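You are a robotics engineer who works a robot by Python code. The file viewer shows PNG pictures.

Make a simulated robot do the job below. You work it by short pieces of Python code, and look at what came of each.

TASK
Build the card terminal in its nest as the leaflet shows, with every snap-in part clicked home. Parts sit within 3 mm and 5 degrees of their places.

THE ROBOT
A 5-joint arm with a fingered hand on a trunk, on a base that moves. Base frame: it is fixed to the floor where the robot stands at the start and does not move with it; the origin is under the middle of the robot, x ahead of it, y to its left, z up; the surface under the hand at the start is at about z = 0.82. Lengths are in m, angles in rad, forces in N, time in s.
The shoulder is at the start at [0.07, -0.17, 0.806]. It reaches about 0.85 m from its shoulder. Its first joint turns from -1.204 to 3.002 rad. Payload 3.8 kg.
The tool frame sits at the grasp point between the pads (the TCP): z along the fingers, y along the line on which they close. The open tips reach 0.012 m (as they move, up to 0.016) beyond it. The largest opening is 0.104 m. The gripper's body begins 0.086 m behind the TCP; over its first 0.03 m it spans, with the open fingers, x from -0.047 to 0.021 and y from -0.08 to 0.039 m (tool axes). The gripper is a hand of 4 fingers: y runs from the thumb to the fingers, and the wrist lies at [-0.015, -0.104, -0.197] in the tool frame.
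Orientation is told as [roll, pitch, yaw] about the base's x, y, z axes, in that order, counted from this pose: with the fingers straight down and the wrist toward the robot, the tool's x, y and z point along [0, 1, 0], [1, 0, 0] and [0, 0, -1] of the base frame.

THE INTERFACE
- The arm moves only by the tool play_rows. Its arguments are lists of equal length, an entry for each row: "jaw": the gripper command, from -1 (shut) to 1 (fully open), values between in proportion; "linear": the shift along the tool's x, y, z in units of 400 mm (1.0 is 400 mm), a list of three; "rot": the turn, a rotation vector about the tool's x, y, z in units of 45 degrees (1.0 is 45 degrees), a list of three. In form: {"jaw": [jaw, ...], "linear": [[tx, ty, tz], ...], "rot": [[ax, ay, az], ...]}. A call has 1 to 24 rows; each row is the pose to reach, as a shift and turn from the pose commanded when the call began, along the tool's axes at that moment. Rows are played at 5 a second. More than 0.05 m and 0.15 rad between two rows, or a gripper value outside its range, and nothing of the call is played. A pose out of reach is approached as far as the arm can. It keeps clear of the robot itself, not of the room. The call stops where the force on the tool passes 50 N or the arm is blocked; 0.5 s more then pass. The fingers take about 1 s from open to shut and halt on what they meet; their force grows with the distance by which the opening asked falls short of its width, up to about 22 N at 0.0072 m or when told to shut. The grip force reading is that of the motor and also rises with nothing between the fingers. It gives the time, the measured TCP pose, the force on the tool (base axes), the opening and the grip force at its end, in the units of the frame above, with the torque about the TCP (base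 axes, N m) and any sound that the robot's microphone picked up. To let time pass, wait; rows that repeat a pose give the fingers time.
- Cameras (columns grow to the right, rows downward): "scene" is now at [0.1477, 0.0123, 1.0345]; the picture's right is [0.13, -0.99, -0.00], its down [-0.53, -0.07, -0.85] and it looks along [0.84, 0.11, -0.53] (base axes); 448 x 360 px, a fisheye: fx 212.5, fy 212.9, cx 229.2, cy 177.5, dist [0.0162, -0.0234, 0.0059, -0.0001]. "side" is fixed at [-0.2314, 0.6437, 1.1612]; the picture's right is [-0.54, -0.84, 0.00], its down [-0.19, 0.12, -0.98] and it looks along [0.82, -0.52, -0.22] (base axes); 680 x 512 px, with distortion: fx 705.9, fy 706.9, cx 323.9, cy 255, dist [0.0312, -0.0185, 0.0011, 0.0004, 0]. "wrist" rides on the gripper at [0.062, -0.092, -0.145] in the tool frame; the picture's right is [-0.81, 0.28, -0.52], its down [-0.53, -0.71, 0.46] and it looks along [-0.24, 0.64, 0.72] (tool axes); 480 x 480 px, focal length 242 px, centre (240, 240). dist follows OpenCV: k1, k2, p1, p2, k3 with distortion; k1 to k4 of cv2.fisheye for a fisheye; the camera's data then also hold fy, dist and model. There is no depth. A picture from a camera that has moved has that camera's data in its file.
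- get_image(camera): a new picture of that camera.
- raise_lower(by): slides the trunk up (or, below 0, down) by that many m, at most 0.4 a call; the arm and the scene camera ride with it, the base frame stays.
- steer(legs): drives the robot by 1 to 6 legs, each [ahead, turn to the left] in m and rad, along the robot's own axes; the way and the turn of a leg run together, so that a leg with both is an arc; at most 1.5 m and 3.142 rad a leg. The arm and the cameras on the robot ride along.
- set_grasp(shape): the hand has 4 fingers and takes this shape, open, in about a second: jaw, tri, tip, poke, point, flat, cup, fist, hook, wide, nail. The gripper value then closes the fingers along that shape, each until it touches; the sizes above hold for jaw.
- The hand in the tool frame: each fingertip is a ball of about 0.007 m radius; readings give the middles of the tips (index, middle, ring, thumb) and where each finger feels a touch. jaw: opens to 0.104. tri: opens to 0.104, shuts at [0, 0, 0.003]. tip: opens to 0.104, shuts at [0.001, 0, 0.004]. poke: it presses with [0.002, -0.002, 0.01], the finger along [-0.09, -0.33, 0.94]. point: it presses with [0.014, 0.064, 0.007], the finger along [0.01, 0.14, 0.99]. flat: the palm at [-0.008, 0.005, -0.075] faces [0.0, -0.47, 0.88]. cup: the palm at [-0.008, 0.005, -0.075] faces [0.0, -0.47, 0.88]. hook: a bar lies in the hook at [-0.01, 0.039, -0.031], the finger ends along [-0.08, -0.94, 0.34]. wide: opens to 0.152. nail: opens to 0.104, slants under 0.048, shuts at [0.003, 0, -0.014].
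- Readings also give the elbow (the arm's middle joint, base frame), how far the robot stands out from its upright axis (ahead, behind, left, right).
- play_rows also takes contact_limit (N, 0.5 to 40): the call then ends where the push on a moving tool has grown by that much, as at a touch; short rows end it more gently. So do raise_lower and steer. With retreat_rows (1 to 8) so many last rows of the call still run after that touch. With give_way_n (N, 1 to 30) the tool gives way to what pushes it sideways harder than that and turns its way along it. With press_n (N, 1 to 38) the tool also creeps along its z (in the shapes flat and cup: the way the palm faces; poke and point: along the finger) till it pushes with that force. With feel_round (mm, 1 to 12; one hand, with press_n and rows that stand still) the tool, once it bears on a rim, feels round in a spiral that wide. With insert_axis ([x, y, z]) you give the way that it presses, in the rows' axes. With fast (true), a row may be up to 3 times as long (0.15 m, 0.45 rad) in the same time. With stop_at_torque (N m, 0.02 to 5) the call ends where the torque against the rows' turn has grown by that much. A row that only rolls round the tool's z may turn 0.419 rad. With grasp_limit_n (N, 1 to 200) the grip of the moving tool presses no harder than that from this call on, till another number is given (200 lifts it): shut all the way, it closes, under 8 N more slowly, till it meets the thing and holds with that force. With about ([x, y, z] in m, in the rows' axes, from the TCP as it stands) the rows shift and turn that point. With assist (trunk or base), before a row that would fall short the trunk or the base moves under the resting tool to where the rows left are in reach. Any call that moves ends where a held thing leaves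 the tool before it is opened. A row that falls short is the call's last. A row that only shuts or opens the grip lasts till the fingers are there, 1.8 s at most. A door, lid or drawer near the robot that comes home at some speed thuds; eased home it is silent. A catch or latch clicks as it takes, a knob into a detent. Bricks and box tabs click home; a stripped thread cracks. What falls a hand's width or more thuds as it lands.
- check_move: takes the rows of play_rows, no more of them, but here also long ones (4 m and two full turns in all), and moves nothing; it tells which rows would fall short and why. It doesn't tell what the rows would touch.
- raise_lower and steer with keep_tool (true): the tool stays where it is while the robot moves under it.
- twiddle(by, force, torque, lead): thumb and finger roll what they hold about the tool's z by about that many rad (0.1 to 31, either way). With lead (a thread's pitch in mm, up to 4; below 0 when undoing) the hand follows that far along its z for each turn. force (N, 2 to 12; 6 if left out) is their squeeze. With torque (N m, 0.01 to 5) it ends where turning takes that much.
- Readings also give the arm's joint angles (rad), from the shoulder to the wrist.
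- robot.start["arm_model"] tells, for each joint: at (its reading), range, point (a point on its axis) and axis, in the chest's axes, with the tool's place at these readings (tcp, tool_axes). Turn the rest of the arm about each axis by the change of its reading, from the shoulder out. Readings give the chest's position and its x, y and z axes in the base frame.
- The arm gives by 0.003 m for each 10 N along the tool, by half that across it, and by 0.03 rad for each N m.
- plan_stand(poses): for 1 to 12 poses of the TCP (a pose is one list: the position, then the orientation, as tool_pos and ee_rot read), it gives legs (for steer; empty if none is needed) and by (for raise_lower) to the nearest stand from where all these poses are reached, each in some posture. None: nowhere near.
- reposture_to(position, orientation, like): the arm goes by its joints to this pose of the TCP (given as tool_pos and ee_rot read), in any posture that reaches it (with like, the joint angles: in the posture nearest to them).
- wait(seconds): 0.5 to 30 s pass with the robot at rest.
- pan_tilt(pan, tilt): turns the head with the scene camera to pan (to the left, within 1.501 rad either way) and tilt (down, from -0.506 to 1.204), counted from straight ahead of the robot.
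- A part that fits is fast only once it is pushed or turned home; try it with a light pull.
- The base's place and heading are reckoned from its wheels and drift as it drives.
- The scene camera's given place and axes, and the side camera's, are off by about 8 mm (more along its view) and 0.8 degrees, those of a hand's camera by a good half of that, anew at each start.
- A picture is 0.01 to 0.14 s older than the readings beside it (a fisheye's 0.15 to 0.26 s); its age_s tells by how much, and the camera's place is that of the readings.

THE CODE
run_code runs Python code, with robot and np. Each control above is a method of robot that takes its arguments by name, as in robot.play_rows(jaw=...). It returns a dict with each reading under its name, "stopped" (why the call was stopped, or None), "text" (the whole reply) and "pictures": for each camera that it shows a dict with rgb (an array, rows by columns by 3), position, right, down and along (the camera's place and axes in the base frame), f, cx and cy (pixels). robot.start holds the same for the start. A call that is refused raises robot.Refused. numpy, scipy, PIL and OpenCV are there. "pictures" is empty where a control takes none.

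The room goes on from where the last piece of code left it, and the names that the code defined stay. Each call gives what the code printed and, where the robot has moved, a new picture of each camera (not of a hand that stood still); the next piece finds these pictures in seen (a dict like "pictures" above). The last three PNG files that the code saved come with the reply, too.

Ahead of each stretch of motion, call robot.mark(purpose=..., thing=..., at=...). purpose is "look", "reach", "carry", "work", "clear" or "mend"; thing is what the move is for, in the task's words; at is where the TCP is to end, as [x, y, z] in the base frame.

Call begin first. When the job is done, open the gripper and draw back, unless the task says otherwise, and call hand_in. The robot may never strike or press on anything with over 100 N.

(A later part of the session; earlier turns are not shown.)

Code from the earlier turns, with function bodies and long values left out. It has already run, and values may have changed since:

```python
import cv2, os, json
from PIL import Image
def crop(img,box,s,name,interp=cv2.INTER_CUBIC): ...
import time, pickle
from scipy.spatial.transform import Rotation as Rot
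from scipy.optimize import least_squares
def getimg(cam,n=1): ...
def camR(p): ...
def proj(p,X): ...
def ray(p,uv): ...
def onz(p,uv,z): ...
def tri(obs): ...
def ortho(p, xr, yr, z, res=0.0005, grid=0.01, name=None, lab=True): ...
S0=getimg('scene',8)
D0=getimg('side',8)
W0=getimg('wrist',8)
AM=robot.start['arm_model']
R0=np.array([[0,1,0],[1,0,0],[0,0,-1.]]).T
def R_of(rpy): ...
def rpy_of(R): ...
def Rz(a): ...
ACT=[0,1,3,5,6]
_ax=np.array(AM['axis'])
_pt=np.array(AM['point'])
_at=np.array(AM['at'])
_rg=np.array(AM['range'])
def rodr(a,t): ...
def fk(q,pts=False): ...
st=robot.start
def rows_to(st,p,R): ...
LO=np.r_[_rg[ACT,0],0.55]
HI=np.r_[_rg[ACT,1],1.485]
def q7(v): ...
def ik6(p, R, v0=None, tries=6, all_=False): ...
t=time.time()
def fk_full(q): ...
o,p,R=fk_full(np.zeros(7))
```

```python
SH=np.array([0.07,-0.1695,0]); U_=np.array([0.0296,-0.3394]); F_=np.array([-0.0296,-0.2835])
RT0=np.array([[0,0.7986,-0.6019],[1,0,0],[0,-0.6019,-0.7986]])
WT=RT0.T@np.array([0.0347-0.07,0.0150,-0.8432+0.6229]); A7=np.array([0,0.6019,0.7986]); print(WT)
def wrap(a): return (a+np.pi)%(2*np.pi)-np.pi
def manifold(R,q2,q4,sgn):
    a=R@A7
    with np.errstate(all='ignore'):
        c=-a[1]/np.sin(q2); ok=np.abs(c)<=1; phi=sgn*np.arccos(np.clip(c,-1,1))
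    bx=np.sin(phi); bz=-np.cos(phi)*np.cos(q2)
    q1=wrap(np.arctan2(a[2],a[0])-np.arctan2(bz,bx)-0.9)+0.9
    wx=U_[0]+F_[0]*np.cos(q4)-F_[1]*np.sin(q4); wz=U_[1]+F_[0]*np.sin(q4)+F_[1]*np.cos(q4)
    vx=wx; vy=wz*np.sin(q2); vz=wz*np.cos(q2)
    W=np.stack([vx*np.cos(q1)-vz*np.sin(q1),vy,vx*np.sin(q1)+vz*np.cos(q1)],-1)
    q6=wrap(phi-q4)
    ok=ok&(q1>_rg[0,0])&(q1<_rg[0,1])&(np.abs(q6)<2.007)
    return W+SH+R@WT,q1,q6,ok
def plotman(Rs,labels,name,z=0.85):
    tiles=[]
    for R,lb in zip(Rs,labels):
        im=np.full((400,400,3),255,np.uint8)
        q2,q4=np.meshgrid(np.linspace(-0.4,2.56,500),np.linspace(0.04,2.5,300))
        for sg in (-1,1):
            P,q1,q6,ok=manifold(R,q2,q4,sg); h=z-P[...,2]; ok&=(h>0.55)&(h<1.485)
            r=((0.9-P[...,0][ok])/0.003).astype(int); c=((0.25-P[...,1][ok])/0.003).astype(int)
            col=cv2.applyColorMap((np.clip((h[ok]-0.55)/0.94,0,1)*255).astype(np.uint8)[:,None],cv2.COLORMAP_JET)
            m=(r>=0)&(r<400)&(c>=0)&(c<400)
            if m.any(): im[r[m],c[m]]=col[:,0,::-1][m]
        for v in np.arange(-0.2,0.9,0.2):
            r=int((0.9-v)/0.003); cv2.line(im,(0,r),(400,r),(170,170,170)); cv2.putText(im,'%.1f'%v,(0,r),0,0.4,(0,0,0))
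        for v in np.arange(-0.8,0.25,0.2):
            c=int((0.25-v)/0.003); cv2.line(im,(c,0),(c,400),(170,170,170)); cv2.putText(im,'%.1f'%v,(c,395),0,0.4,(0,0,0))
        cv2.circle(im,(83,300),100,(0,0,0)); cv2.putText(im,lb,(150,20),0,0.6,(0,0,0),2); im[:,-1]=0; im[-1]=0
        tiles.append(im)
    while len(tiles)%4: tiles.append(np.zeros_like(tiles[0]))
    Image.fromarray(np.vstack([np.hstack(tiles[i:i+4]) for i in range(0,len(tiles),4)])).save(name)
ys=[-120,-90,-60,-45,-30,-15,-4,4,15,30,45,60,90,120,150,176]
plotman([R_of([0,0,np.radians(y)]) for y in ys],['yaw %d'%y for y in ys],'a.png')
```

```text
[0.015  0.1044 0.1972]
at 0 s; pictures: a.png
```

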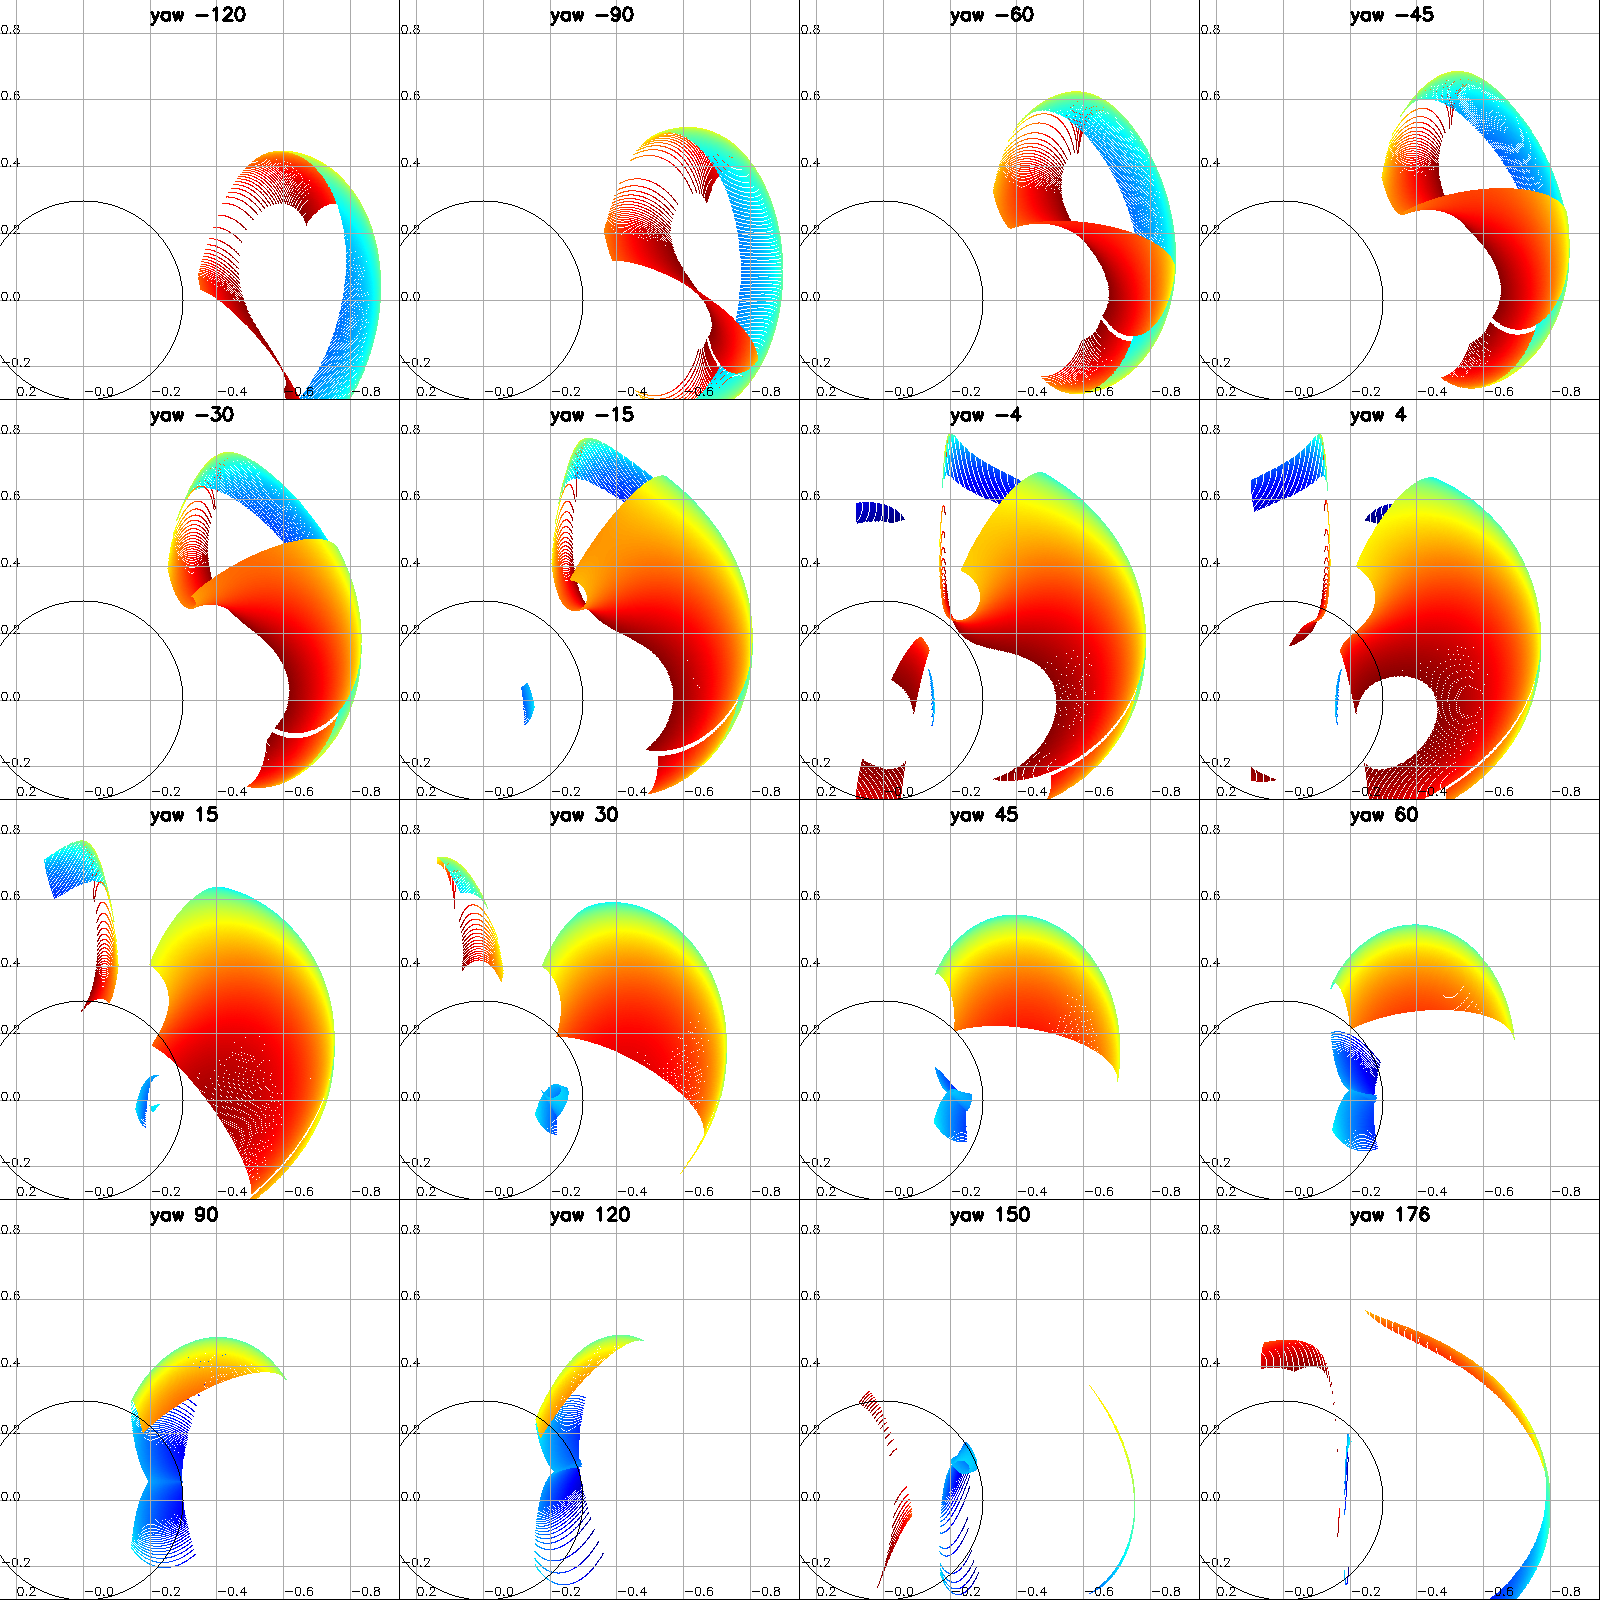

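```python
p0=np.array(st['tool_pos'])
for d in [(0,0,-0.01),(0,0,-0.03),(0,0,-0.05),(0,0,-0.08),(0,0,-0.12),(0,0,0.03),(0,0,0.06),(0,0,0.12),(0,-0.1335,0),(0,-0.1335,0.1),(-0.02,0,0),(0.03,0,0),(0.06,0,0)]:
    l,r=rows_to(st,p0+d,R_of([0,0,0]))
    c=robot.check_move(jaw=[1],linear=[l],rot=[r]); print(d,c['text'].split('\n')[0])
print(c.keys())
for P_ in [[0.42,-0.45,0.86,0,0,0.3],[0.42,-0.45,0.95,0,0,0.3],[0.5,0.07,0.86,0,0,0.29],[0.5,0.07,0.86,0,0,1.2]]:
    print(P_,robot.plan_stand(poses=[P_])['text'])
    l,r=rows_to(st,P_[:3],R_of(P_[3:]))
    c=robot.check_move(jaw=[1],linear=[l],rot=[r]); print(c['text'].split('\n')[0])
```

```text
(0, 0, -0.01) every row is in reach
(0, 0, -0.03) would fall short: row 1 (row 1: joint 4 at its end (1 is at the shoulder); short by 0.021 m and 0.017 rad; no clear posture reaches the last pose from here; with assist the robot looks for a place from which the rows are in reach)
(0, 0, -0.05) would fall short: row 1 (row 1: joint 4 at its end (1 is at the shoulder); short by 0.041 m and 0.017 rad; the last pose is in reach with the trunk moved by -0.05 m; with assist the robot looks for a place from which the rows are in reach)
(0, 0, -0.08) would fall short: row 1 (row 1: joint 4 at its end (1 is at the shoulder); short by 0.071 m and 0.017 rad; no clear posture reaches the last pose from here; with assist the robot looks for a place from which the rows are in reach)
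(0, 0, -0.12) would fall short: row 1 (row 1: joint 4 at its end (1 is at the shoulder); short by 0.111 m and 0.017 rad; no clear posture reaches the last pose from here; with assist the robot looks for a place from which the rows are in reach)
(0, 0, 0.03) would fall short: row 1 (row 1: the arm is stretched; short by 0.028 m and 0.0 rad; no clear posture reaches the last pose from here; with assist the robot looks for a place from which the rows are in reach)
(0, 0, 0.06) would fall short: row 1 (row 1: the arm is stretched; short by 0.058 m and 0.0 rad; no clear posture reaches the last pose from here; with assist the robot looks for a place from which the rows are in reach)
(0, 0, 0.12) would fall short: row 1 (row 1: the arm is stretched; short by 0.118 m and 0.0 rad; no clear posture reaches the last pose from here; with assist the robot looks for a place from which the rows are in reach)
(0, -0.1335, 0) would fall short: row 1 (row 1: joint 4 at its end (1 is at the shoulder); short by 0.056 m and 0.0 rad; no clear posture reaches the last pose from here; with assist the robot looks for a place from which the rows are in reach)
(0, -0.1335, 0.1) would fall short: row 1 (row 1: the arm is stretched; short by 0.157 m and 0.0 rad; no clear posture reaches the last pose from here; with assist the robot looks for a place from which the rows are in reach)
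(-0.02, 0, 0) would fall short: row 1 (row 1: joint 4 at its end (1 is at the shoulder); short by 0.012 m and 0.0 rad; no clear posture reaches the last pose from here; with assist the robot looks for a place from which the rows are in reach)
(0.03, 0, 0) would fall short: row 1 (row 1: the arm is stretched; short by 0.026 m and 0.0 rad; no clear posture reaches the last pose from here; with assist the robot looks for a place from which the rows are in reach)
(0.06, 0, 0) would fall short: row 1 (row 1: the arm is stretched; short by 0.056 m and 0.0 rad; no clear posture reaches the last pose from here; with assist the robot looks for a place from which the rows are in reach)
dict_keys(['stopped', 'text', 'would fall short', 'fingertips at the last pose, as now bent (base frame)', 'pictures'])
[0.42, -0.45, 0.86, 0, 0, 0.3] legs: [[0.0, 0.785], [0.1061, 0.0], [0.0, -0.785]]
by: 0.5
would fall short: row 1 (row 1: joint 4 at its end (1 is at the shoulder); short by 0.467 m and 0.279 rad; the last pose is in reach with the trunk moved by 0.45 m; with assist the robot looks for a place from which the rows are in reach)
[0.42, -0.45, 0.95, 0, 0, 0.3] legs: [[0.075, 0.0]]
by: 0.6
would fall short: row 1 (row 1: joint 4 at its end (1 is at the shoulder); short by 0.437 m and 0.279 rad; no clear posture reaches the last pose from here; with assist the robot looks for a place from which the rows are in reach)
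[0.5, 0.07, 0.86, 0, 0, 0.29] legs: [[0.0, -1.107], [-0.1677, 0.0], [0.0, 1.107]]
by: 0.3
would fall short: row 1 (row 1: joint 4 at its end (1 is at the shoulder); short by 0.241 m and 0.279 rad; no clear posture reaches the last pose from here; with assist the robot looks for a place from which the rows are in reach)
[0.5, 0.07, 0.86, 0, 0, 1.2] legs: [[0.0, -1.25], [-0.2372, 0.0], [0.0, 1.511]]
by: 0.1
would fall short: row 1 (row 1: joint 4 at its end (1 is at the shoulder); short by 0.24 m and 1.152 rad; no clear posture reaches the last pose from here; with assist the robot looks for a place from which the rows are in reach)
at 0 s; pictures: scene, wrist, side
```

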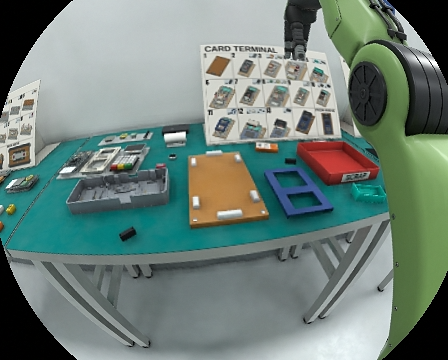

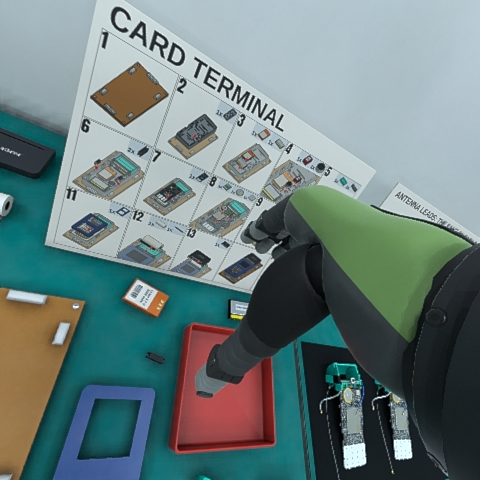

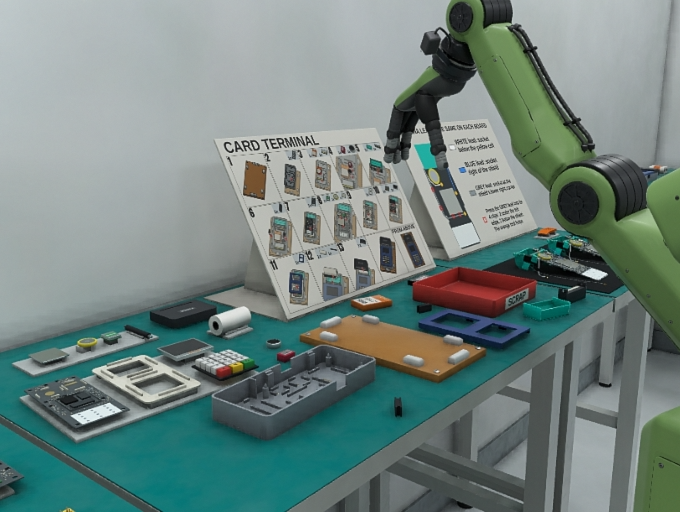

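```python
ortho(W0,(0.40,0.85),(-0.45,0.3),0.82,0.0005,0.05,'a.png')
def rect_quad(p,quad,size,name=None):
    w,h=size; H=cv2.getPerspectiveTransform(np.float32([[0,0],[w,0],[w,h],[0,h]]),np.float32(quad))
    o=cv2.warpPerspective(p['rgb'],H,(w,h),flags=cv2.INTER_LANCZOS4|cv2.WARP_INVERSE_MAP)
    if name: Image.fromarray(o).save(name)
    return o
rect_quad(D0,[[213.5,138.5],[376,127.5],[436,267],[287,321]],(1680,1150),'b.png')
rect_quad(W0,[[102,-12],[376,171],[290,308],[45,245]],(1680,1150),'c.png');
```

```text
at 0 s; pictures: a.png, b.png, c.png
```

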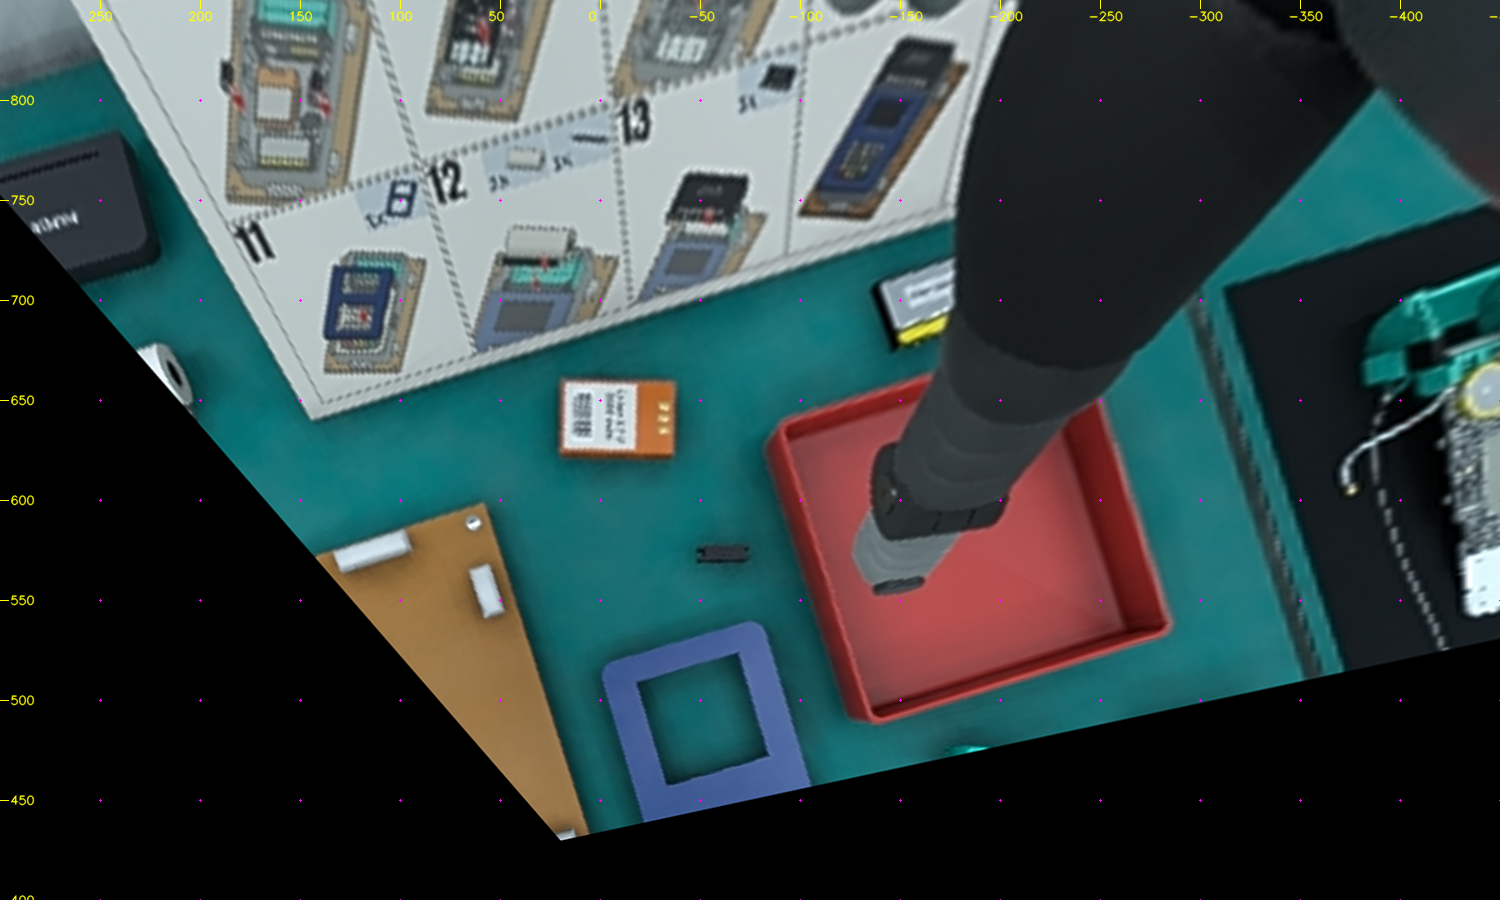

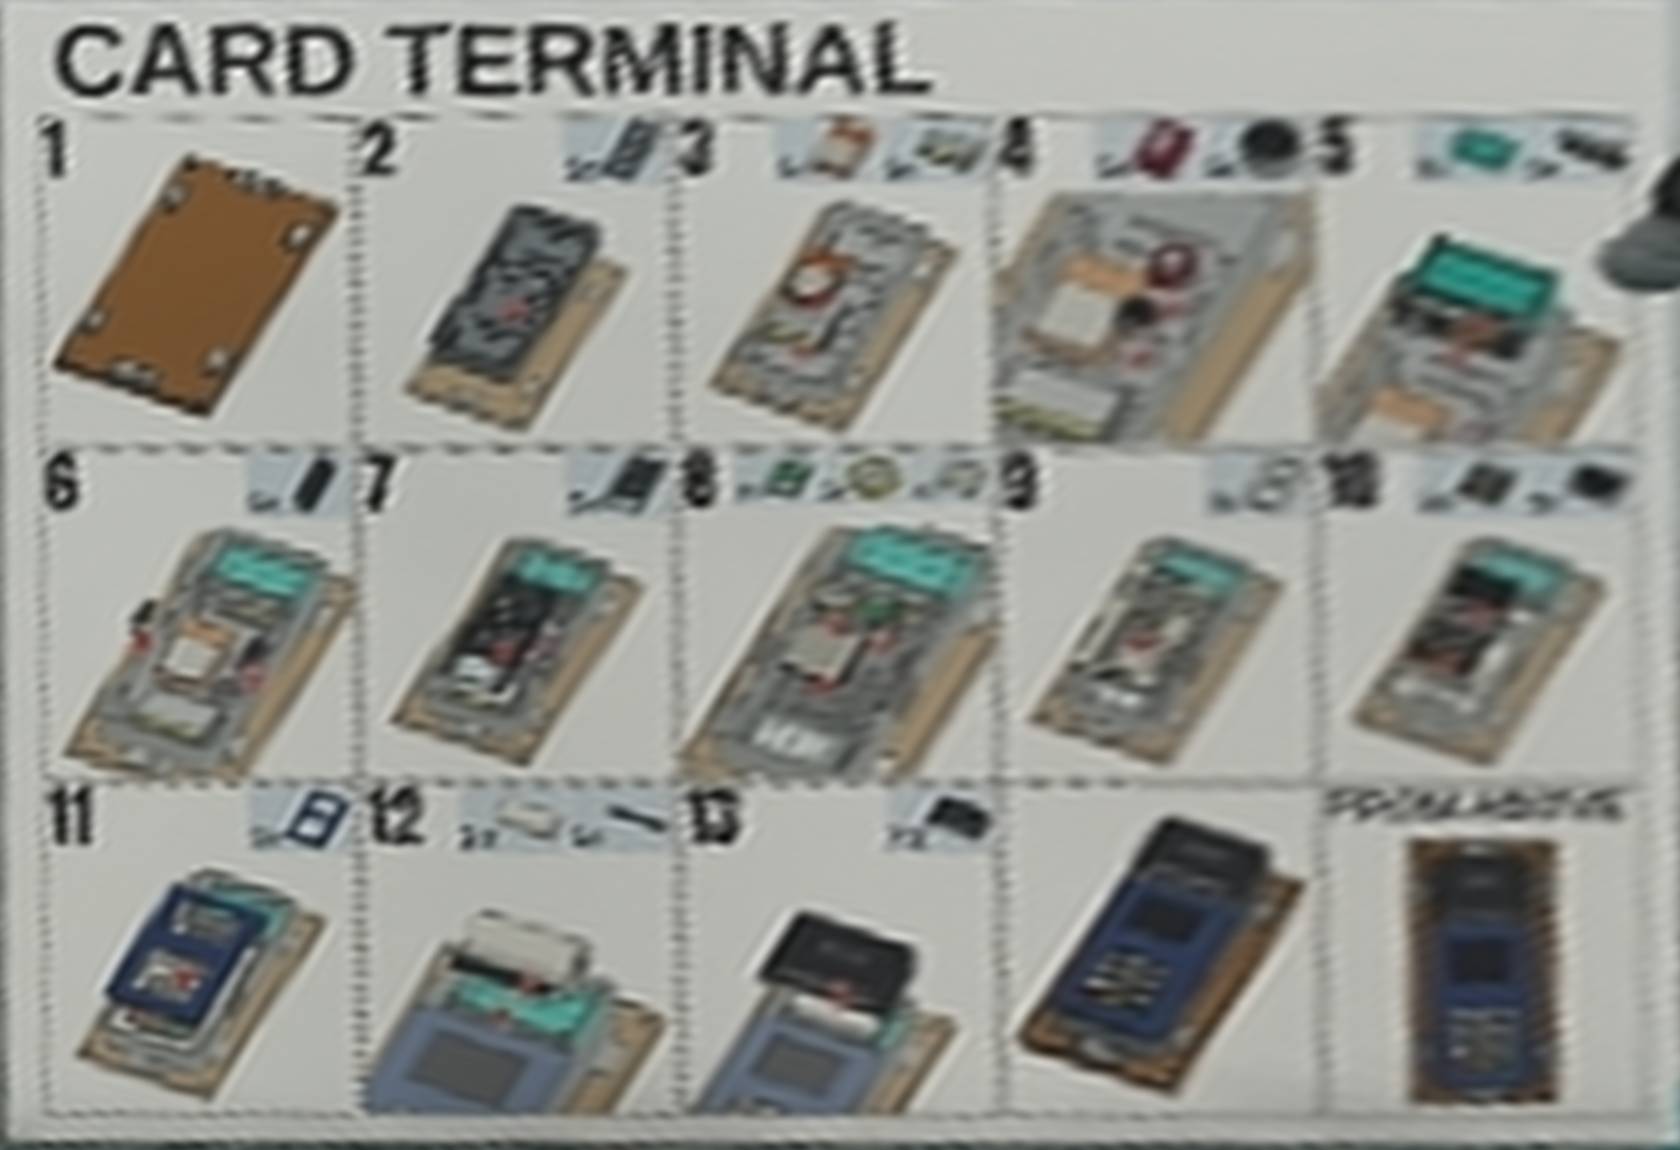

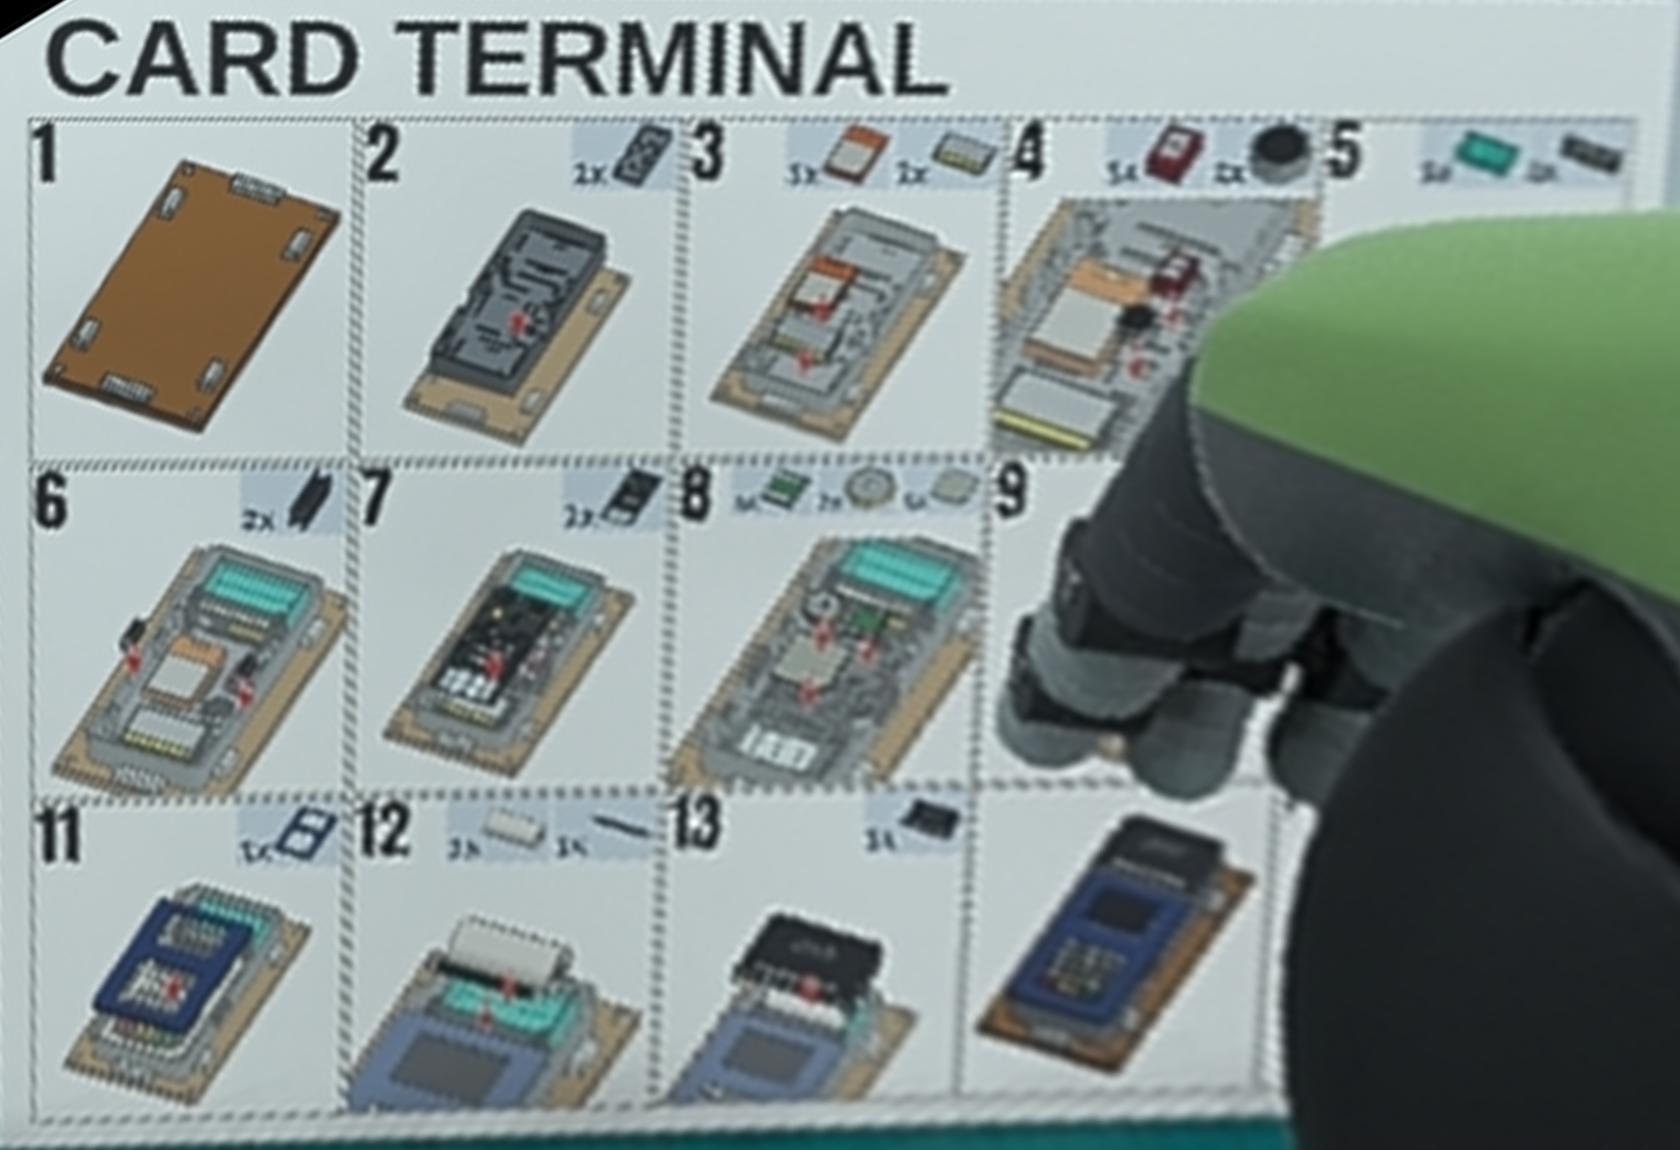

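```python
def zoom(p,box,s=None,name='a.png',step=10,marks=None,lines=None,gamma=1.0,ret=False):
    img=p['rgb'] if isinstance(p,dict) else p
    x0,y0,x1,y1=[int(v) for v in box]
    if s is None: s=min(1500/(x1-x0),1200/(y1-y0))
    M=np.array([[s,0,-x0*s],[0,s,-y0*s]],float)
    o=cv2.warpAffine(img,M,(int((x1-x0)*s),int((y1-y0)*s)),flags=cv2.INTER_CUBIC)
    if gamma!=1: o=(255*(o/255.)**gamma).astype(np.uint8)
    o=np.ascontiguousarray(o)
    if step:
        for x in range(-(-x0//step)*step,x1,step):
            c=int((x-x0)*s); cv2.line(o,(c,0),(c,8),(255,255,0),1); cv2.putText(o,str(x),(c-12,20),0,0.4,(255,255,0),1,cv2.LINE_AA)
        for y in range(-(-y0//step)*step,y1,step):
            r=int((y-y0)*s); cv2.line(o,(0,r),(8,r),(255,255,0),1); cv2.putText(o,str(y),(10,r+4),0,0.4,(255,255,0),1,cv2.LINE_AA)
    if marks is not None:
        for m in np.asarray(marks).reshape(-1,2):
            c=((m-[x0,y0])*s).round().astype(int); cv2.drawMarker(o,tuple(int(v) for v in c),(255,0,0),cv2.MARKER_CROSS,9,1)
    if lines is not None:
        cols=[(255,0,0),(255,255,0),(0,255,0),(255,0,255),(0,255,255)]
        for i,L in enumerate(lines):
            if isinstance(L,tuple): L,col=L
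            else: col=cols[0]
            c=((np.asarray(L)-[x0,y0])*s*16).round().astype(np.int32); cv2.polylines(o,[c],False,col,1,cv2.LINE_AA,4)
    if name: Image.fromarray(o).save(name)
    if ret: return o
zoom(S0,(170,30,400,240),6,'a.png')
zoom(D0,(200,110,600,400),4,'b.png',20)
zoom(W0,(0,150,400,480),4,'c.png',20)
```

```text
at 0 s; pictures: a.png, b.png, c.png
```

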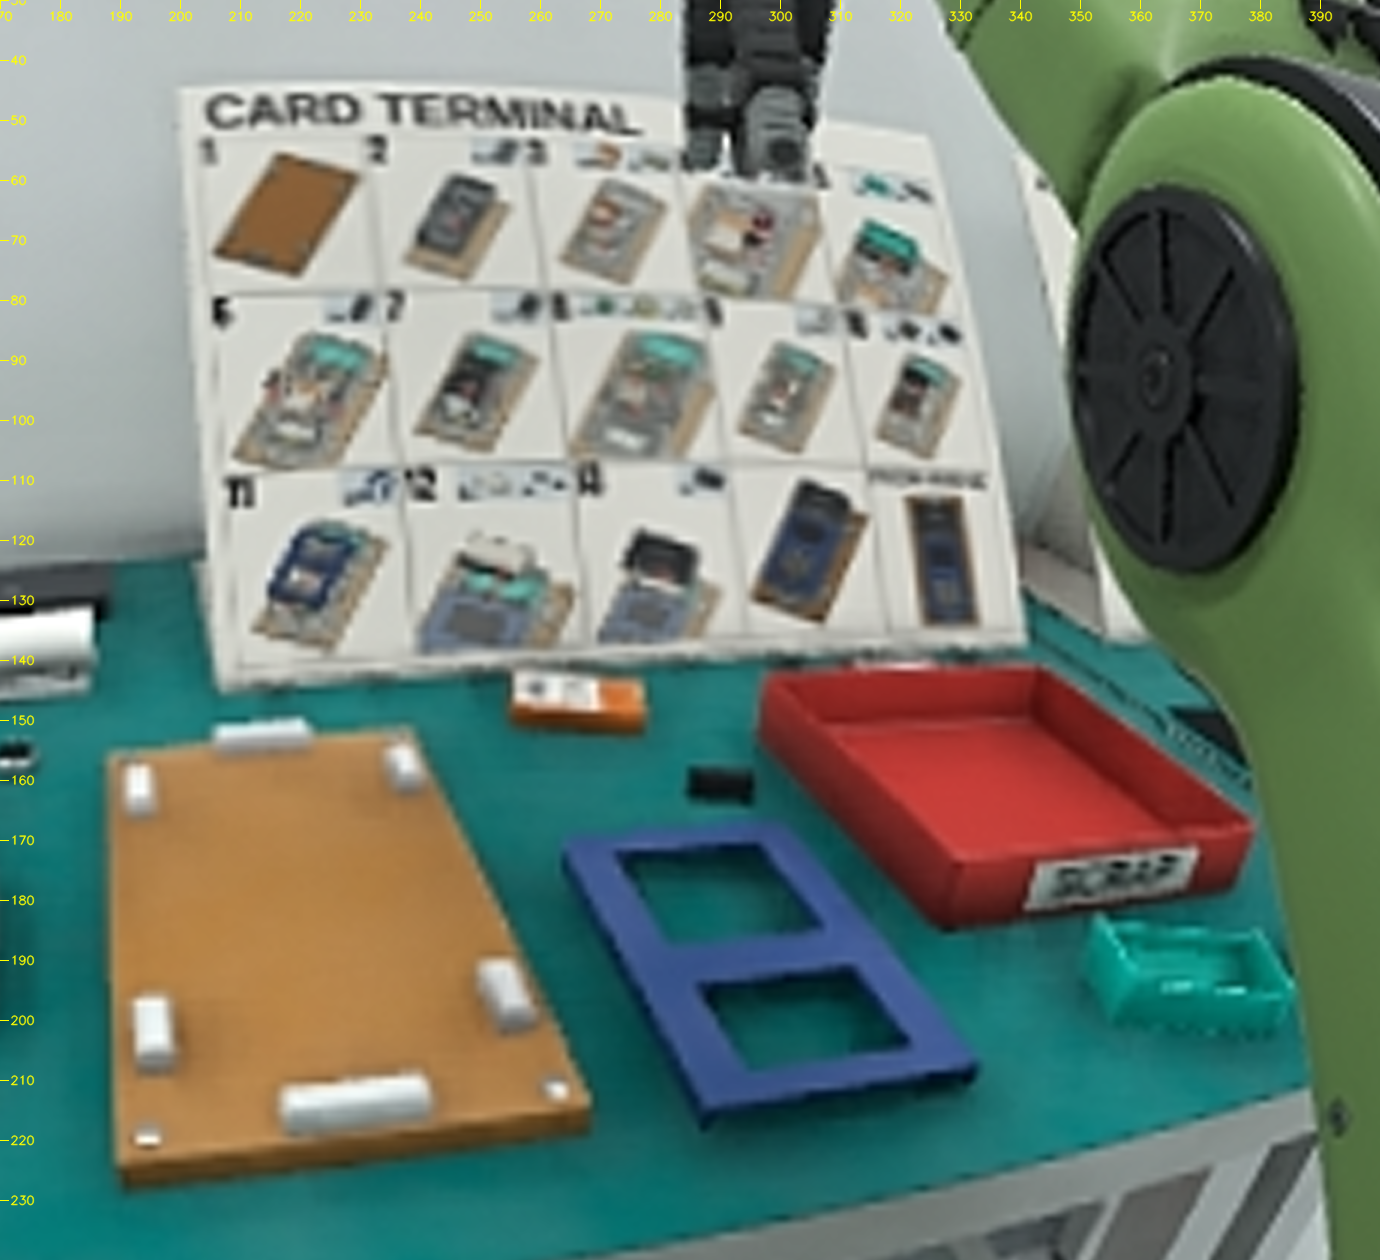

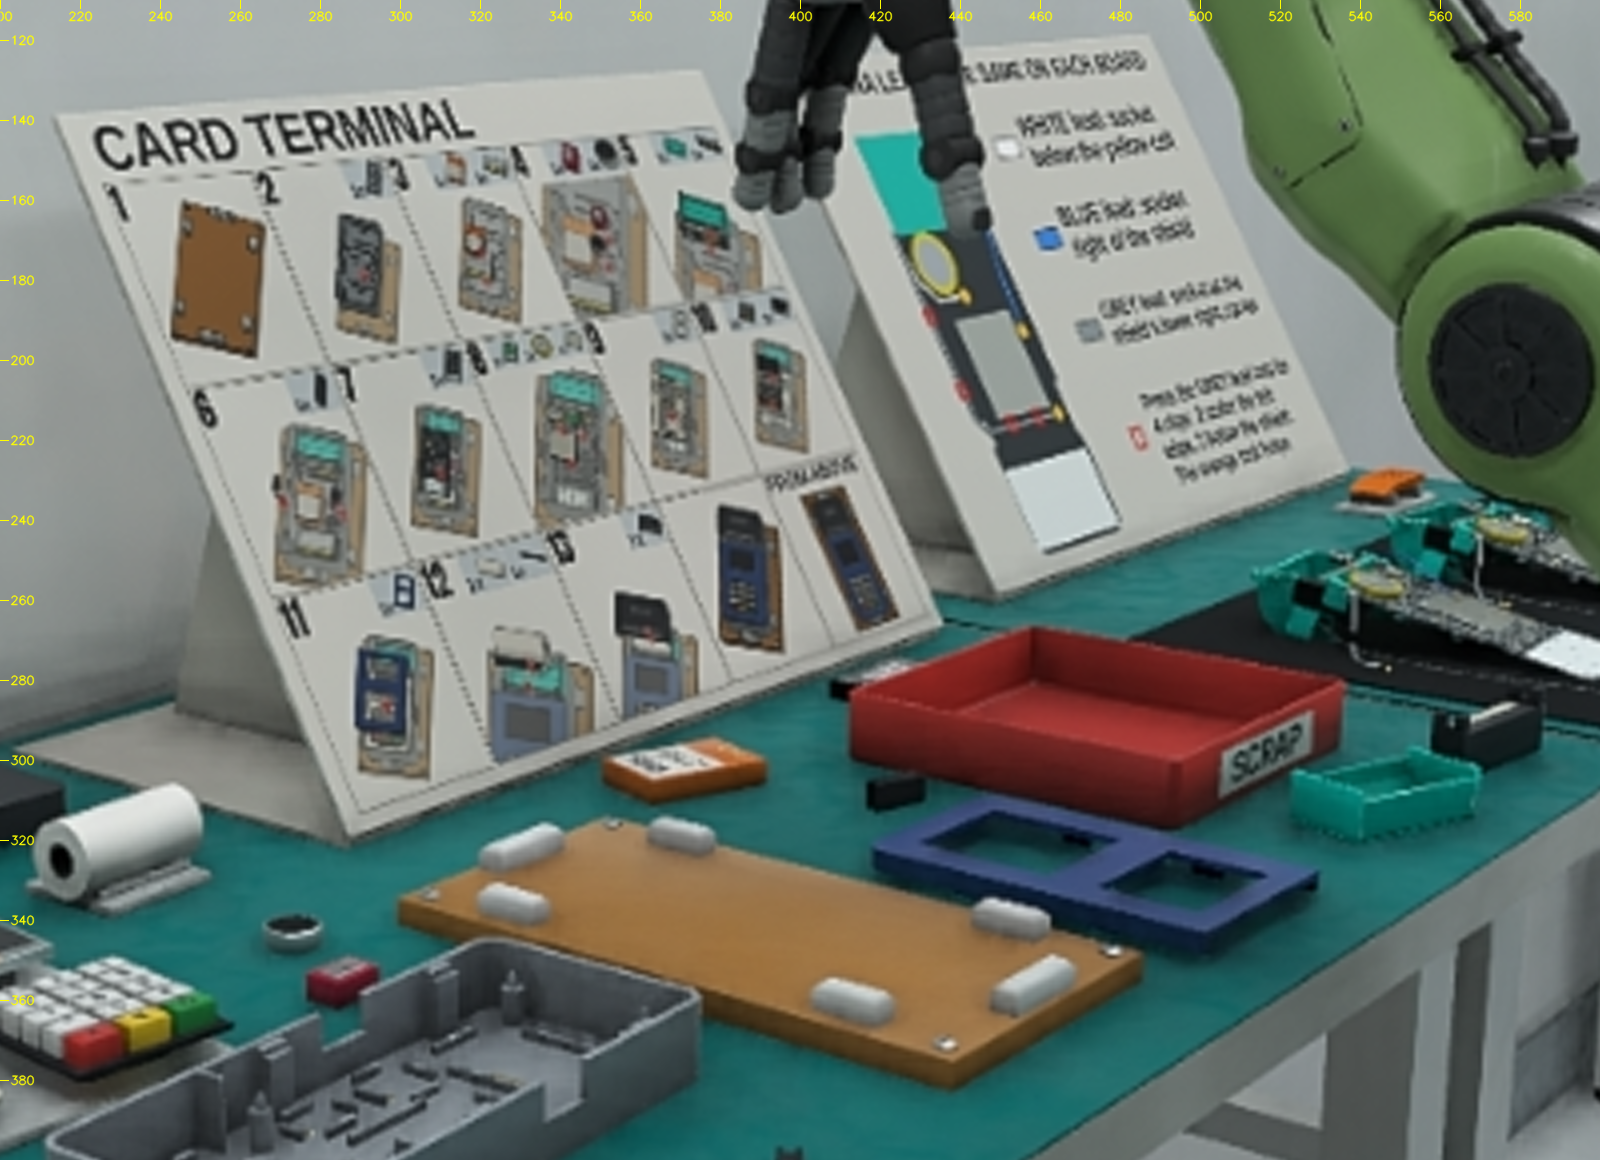

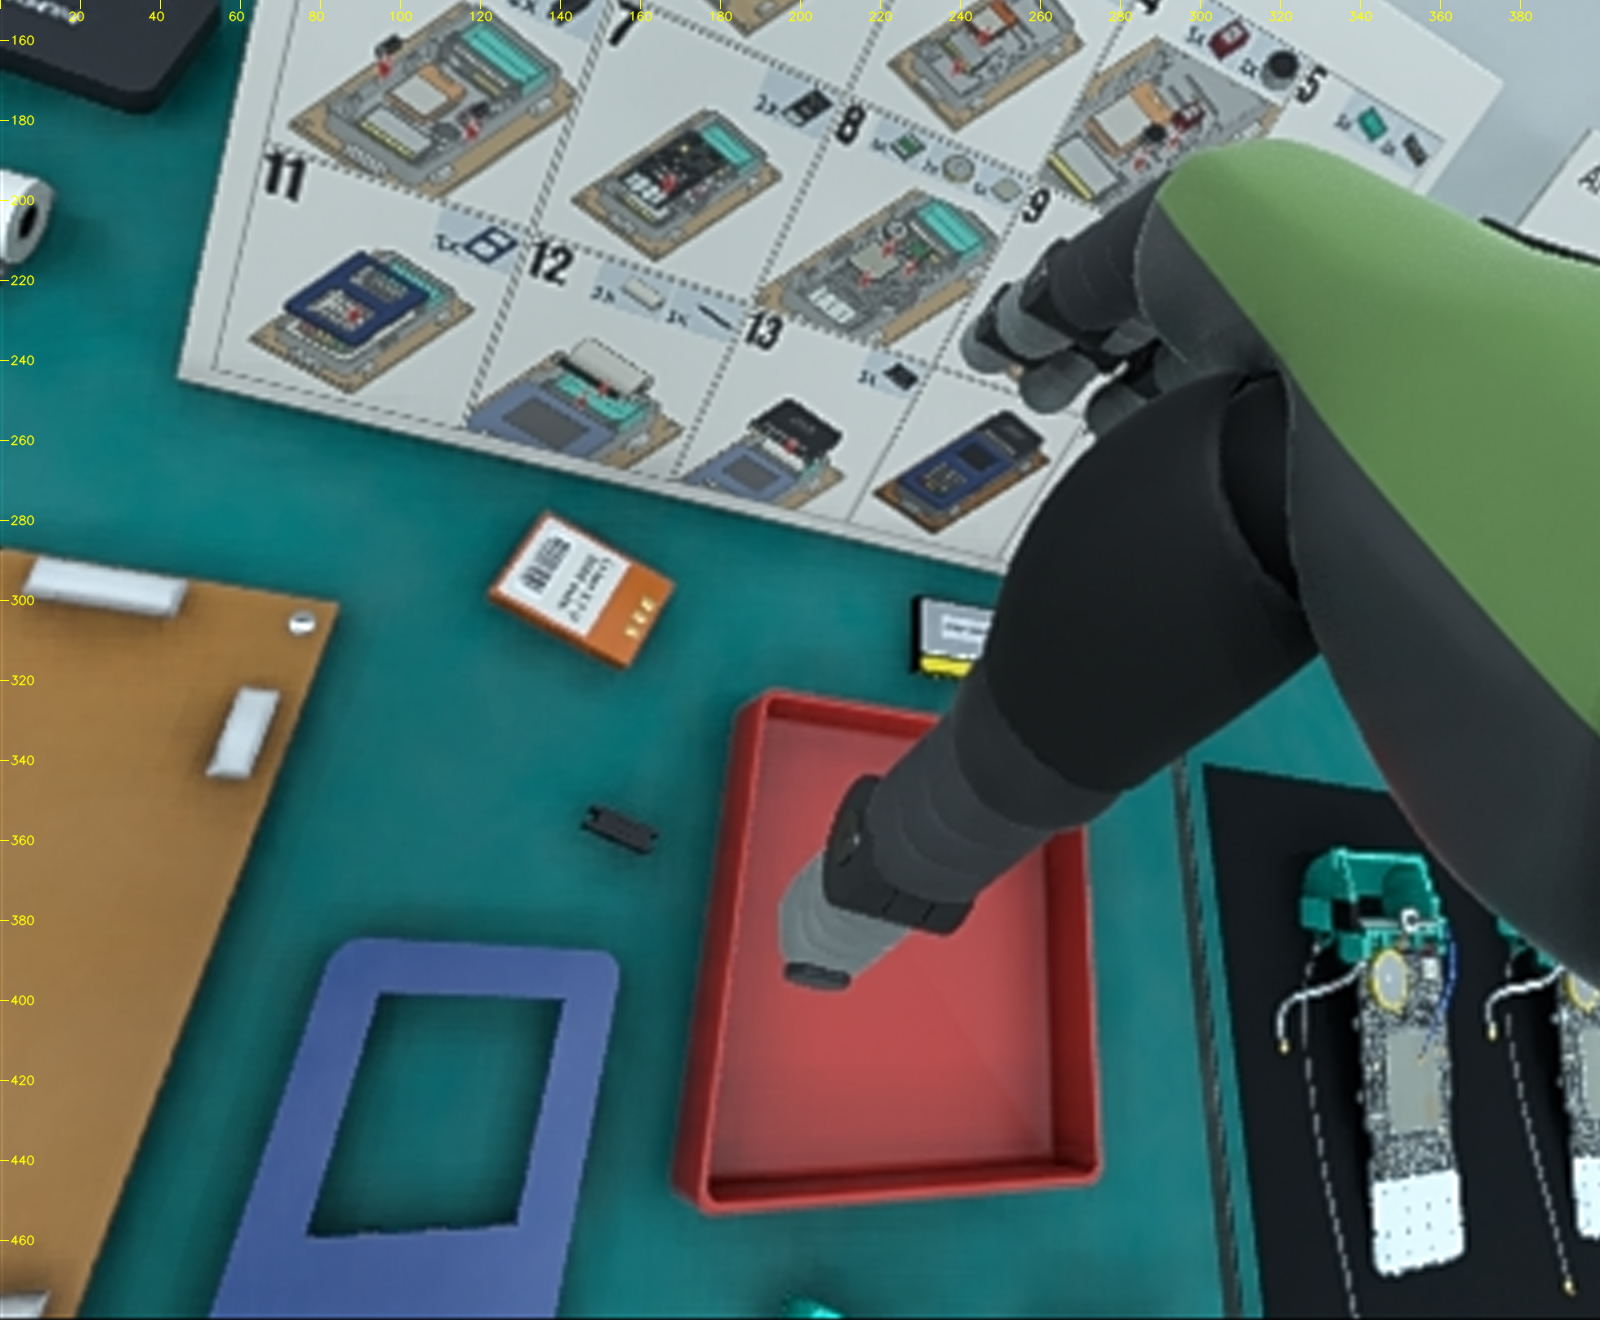

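```python
def S_(x,y): return (170+x/6,30+y/6)
def D_(x,y): return (200+x/4,110+y/4)
def W_(x,y): return (x/4,150+y/4)
pts={
'lfTL':{'S':S_(178,86),'D':D_(52,114)},
'lfTR':{'S':S_(930,133),'D':D_(702,69),'W':W_(1503,82)},
'lfBL':{'S':S_(218,694),'D':D_(350,836),'W':W_(178,376)},
'lfBR':{'S':S_(1030,643),'D':D_(942,621)},
'scFR':{'S':S_(400,738),'D':D_(612,824),'W':W_(302,623)},
'scNL':{'S':S_(147,1137),'D':D_(946,1043)},
'scNR':{'S':S_(556,1088),'D':D_(1112,951)},
'nFL':{'S':S_(106,753),'D':D_(399,899)},
'nNL':{'S':S_(116,1168),'D':D_(953,1062)},
'nNR':{'S':S_(590,1103),'D':D_(1142,957)},
'nNLb':{'S':S_(122,1190),'D':D_(952,1090)},
'w1':{'S':S_(614,850),'D':D_(922,841),'W':W_(379,994)},
'w2':{'S':S_(760,842),'D':D_(1003,809),'W':W_(566,1000)},
'w3':{'S':S_(822,930),'D':D_(1121,841),'W':W_(517,1223)},
'w4':{'S':S_(672,942),'D':D_(1040,875),'W':W_(306,1237)},
'trFL':{'S':S_(768,674),'D':D_(852,692),'W':W_(768,692)},
'trNR':{'S':S_(1250,825),'D':D_(1343,681),'W':W_(1100,1178)},
'trNL':{'S':S_(950,860),'D':D_(1176,761),'W':W_(708,1208)},
'btFL':{'S':S_(512,674),'D':D_(603,764),'W':W_(547,512)},
'btNR':{'S':S_(645,707),'D':D_(766,759),'W':W_(628,667)},
}
cams0={'S':S0,'D':D0,'W':W0}
def adj(p,d):
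    q=dict(p); R=Rot.from_rotvec(d[3:]).as_matrix()@camR(p); q['position']=p['position']+d[:3]; q['right'],q['down'],q['along']=R.T; return q
names=list(pts); X0=np.array([tri([(cams0[c],uv) for c,uv in pts[n].items()])[0] for n in names])
def f(v):
    cs={c:adj(cams0[c],v[6*i:6*i+6]) for i,c in enumerate('SDW')}; X=v[18:].reshape(-1,3); r=[]
    for n,x in zip(names,X):
        for c,uv in pts[n].items(): r+=list((proj(cs[c],x)-uv)/0.6)
    sg=np.r_[[0.006]*3,[0.009]*3,[0.006]*3,[0.009]*3,[0.003]*3,[0.005]*3]
    return np.r_[r,v[:18]/sg]
s=least_squares(f,np.r_[np.zeros(18),X0.ravel()],loss='soft_l1')
print(s.x[:18].reshape(3,6),np.sqrt(np.mean(s.fun**2)))
Sa,Da,Wa=[adj(cams0[c],s.x[6*i:6*i+6]) for i,c in enumerate('SDW')]
XP=dict(zip(names,s.x[18:].reshape(-1,3)))
for n in names: print(n,XP[n])
d=XP['nFL']-XP['nNL']; print(np.degrees(np.arctan2(d[1],d[0])),np.linalg.norm(d),np.linalg.norm(XP['nNL']-XP['nNR']))
d=XP['lfBL']-XP['lfBR']; print(np.degrees(np.arctan2(d[1],d[0]))-90,np.linalg.norm(d),np.linalg.norm(XP['lfTL']-XP['lfBL']))
zoom(S0,(0,200,448,360),3.5,'a.png',20)
zoom(D0,(340,260,680,512),4,'b.png',20)
```

```text
[[ 0.0001  0.0074  0.0063  0.0018  0.0097  0.0032]
 [-0.0039 -0.0035 -0.0046  0.003   0.0097 -0.0009]
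 [ 0.0008 -0.0004 -0.0002 -0.0003 -0.0045 -0.0028]] 0.6150761112997898
lfTL [0.7926 0.1908 1.0783]
lfTR [ 0.91   -0.2092  1.0791]
lfBL [0.6446 0.1448 0.8177]
lfBR [ 0.7795 -0.2647  0.8173]
scFR [0.5908 0.0622 0.8234]
scNL [0.362  0.0994 0.8255]
scNR [0.3931 0.0008 0.8249]
nFL [0.564  0.171  0.8231]
nNL [0.3524 0.1049 0.8239]
nNR [ 0.389  -0.0082  0.8229]
nNLb [0.3529 0.1046 0.815 ]
w1 [ 0.5109 -0.0185  0.8257]
w2 [ 0.5256 -0.0698  0.8248]
w3 [ 0.4752 -0.0837  0.8241]
w4 [ 0.4605 -0.0331  0.8252]
trFL [ 0.6326 -0.0859  0.8429]
trNR [ 0.5347 -0.2674  0.8442]
trNL [ 0.4925 -0.1291  0.8429]
btFL [0.6623 0.0179 0.8214]
btNR [ 0.6243 -0.0366  0.8248]
17.347158620439217 0.22169077027145906 0.11891256784097676
18.23296475880413 0.4311313646806431 0.3031761474507332
at 0 s; pictures: a.png, b.png
```

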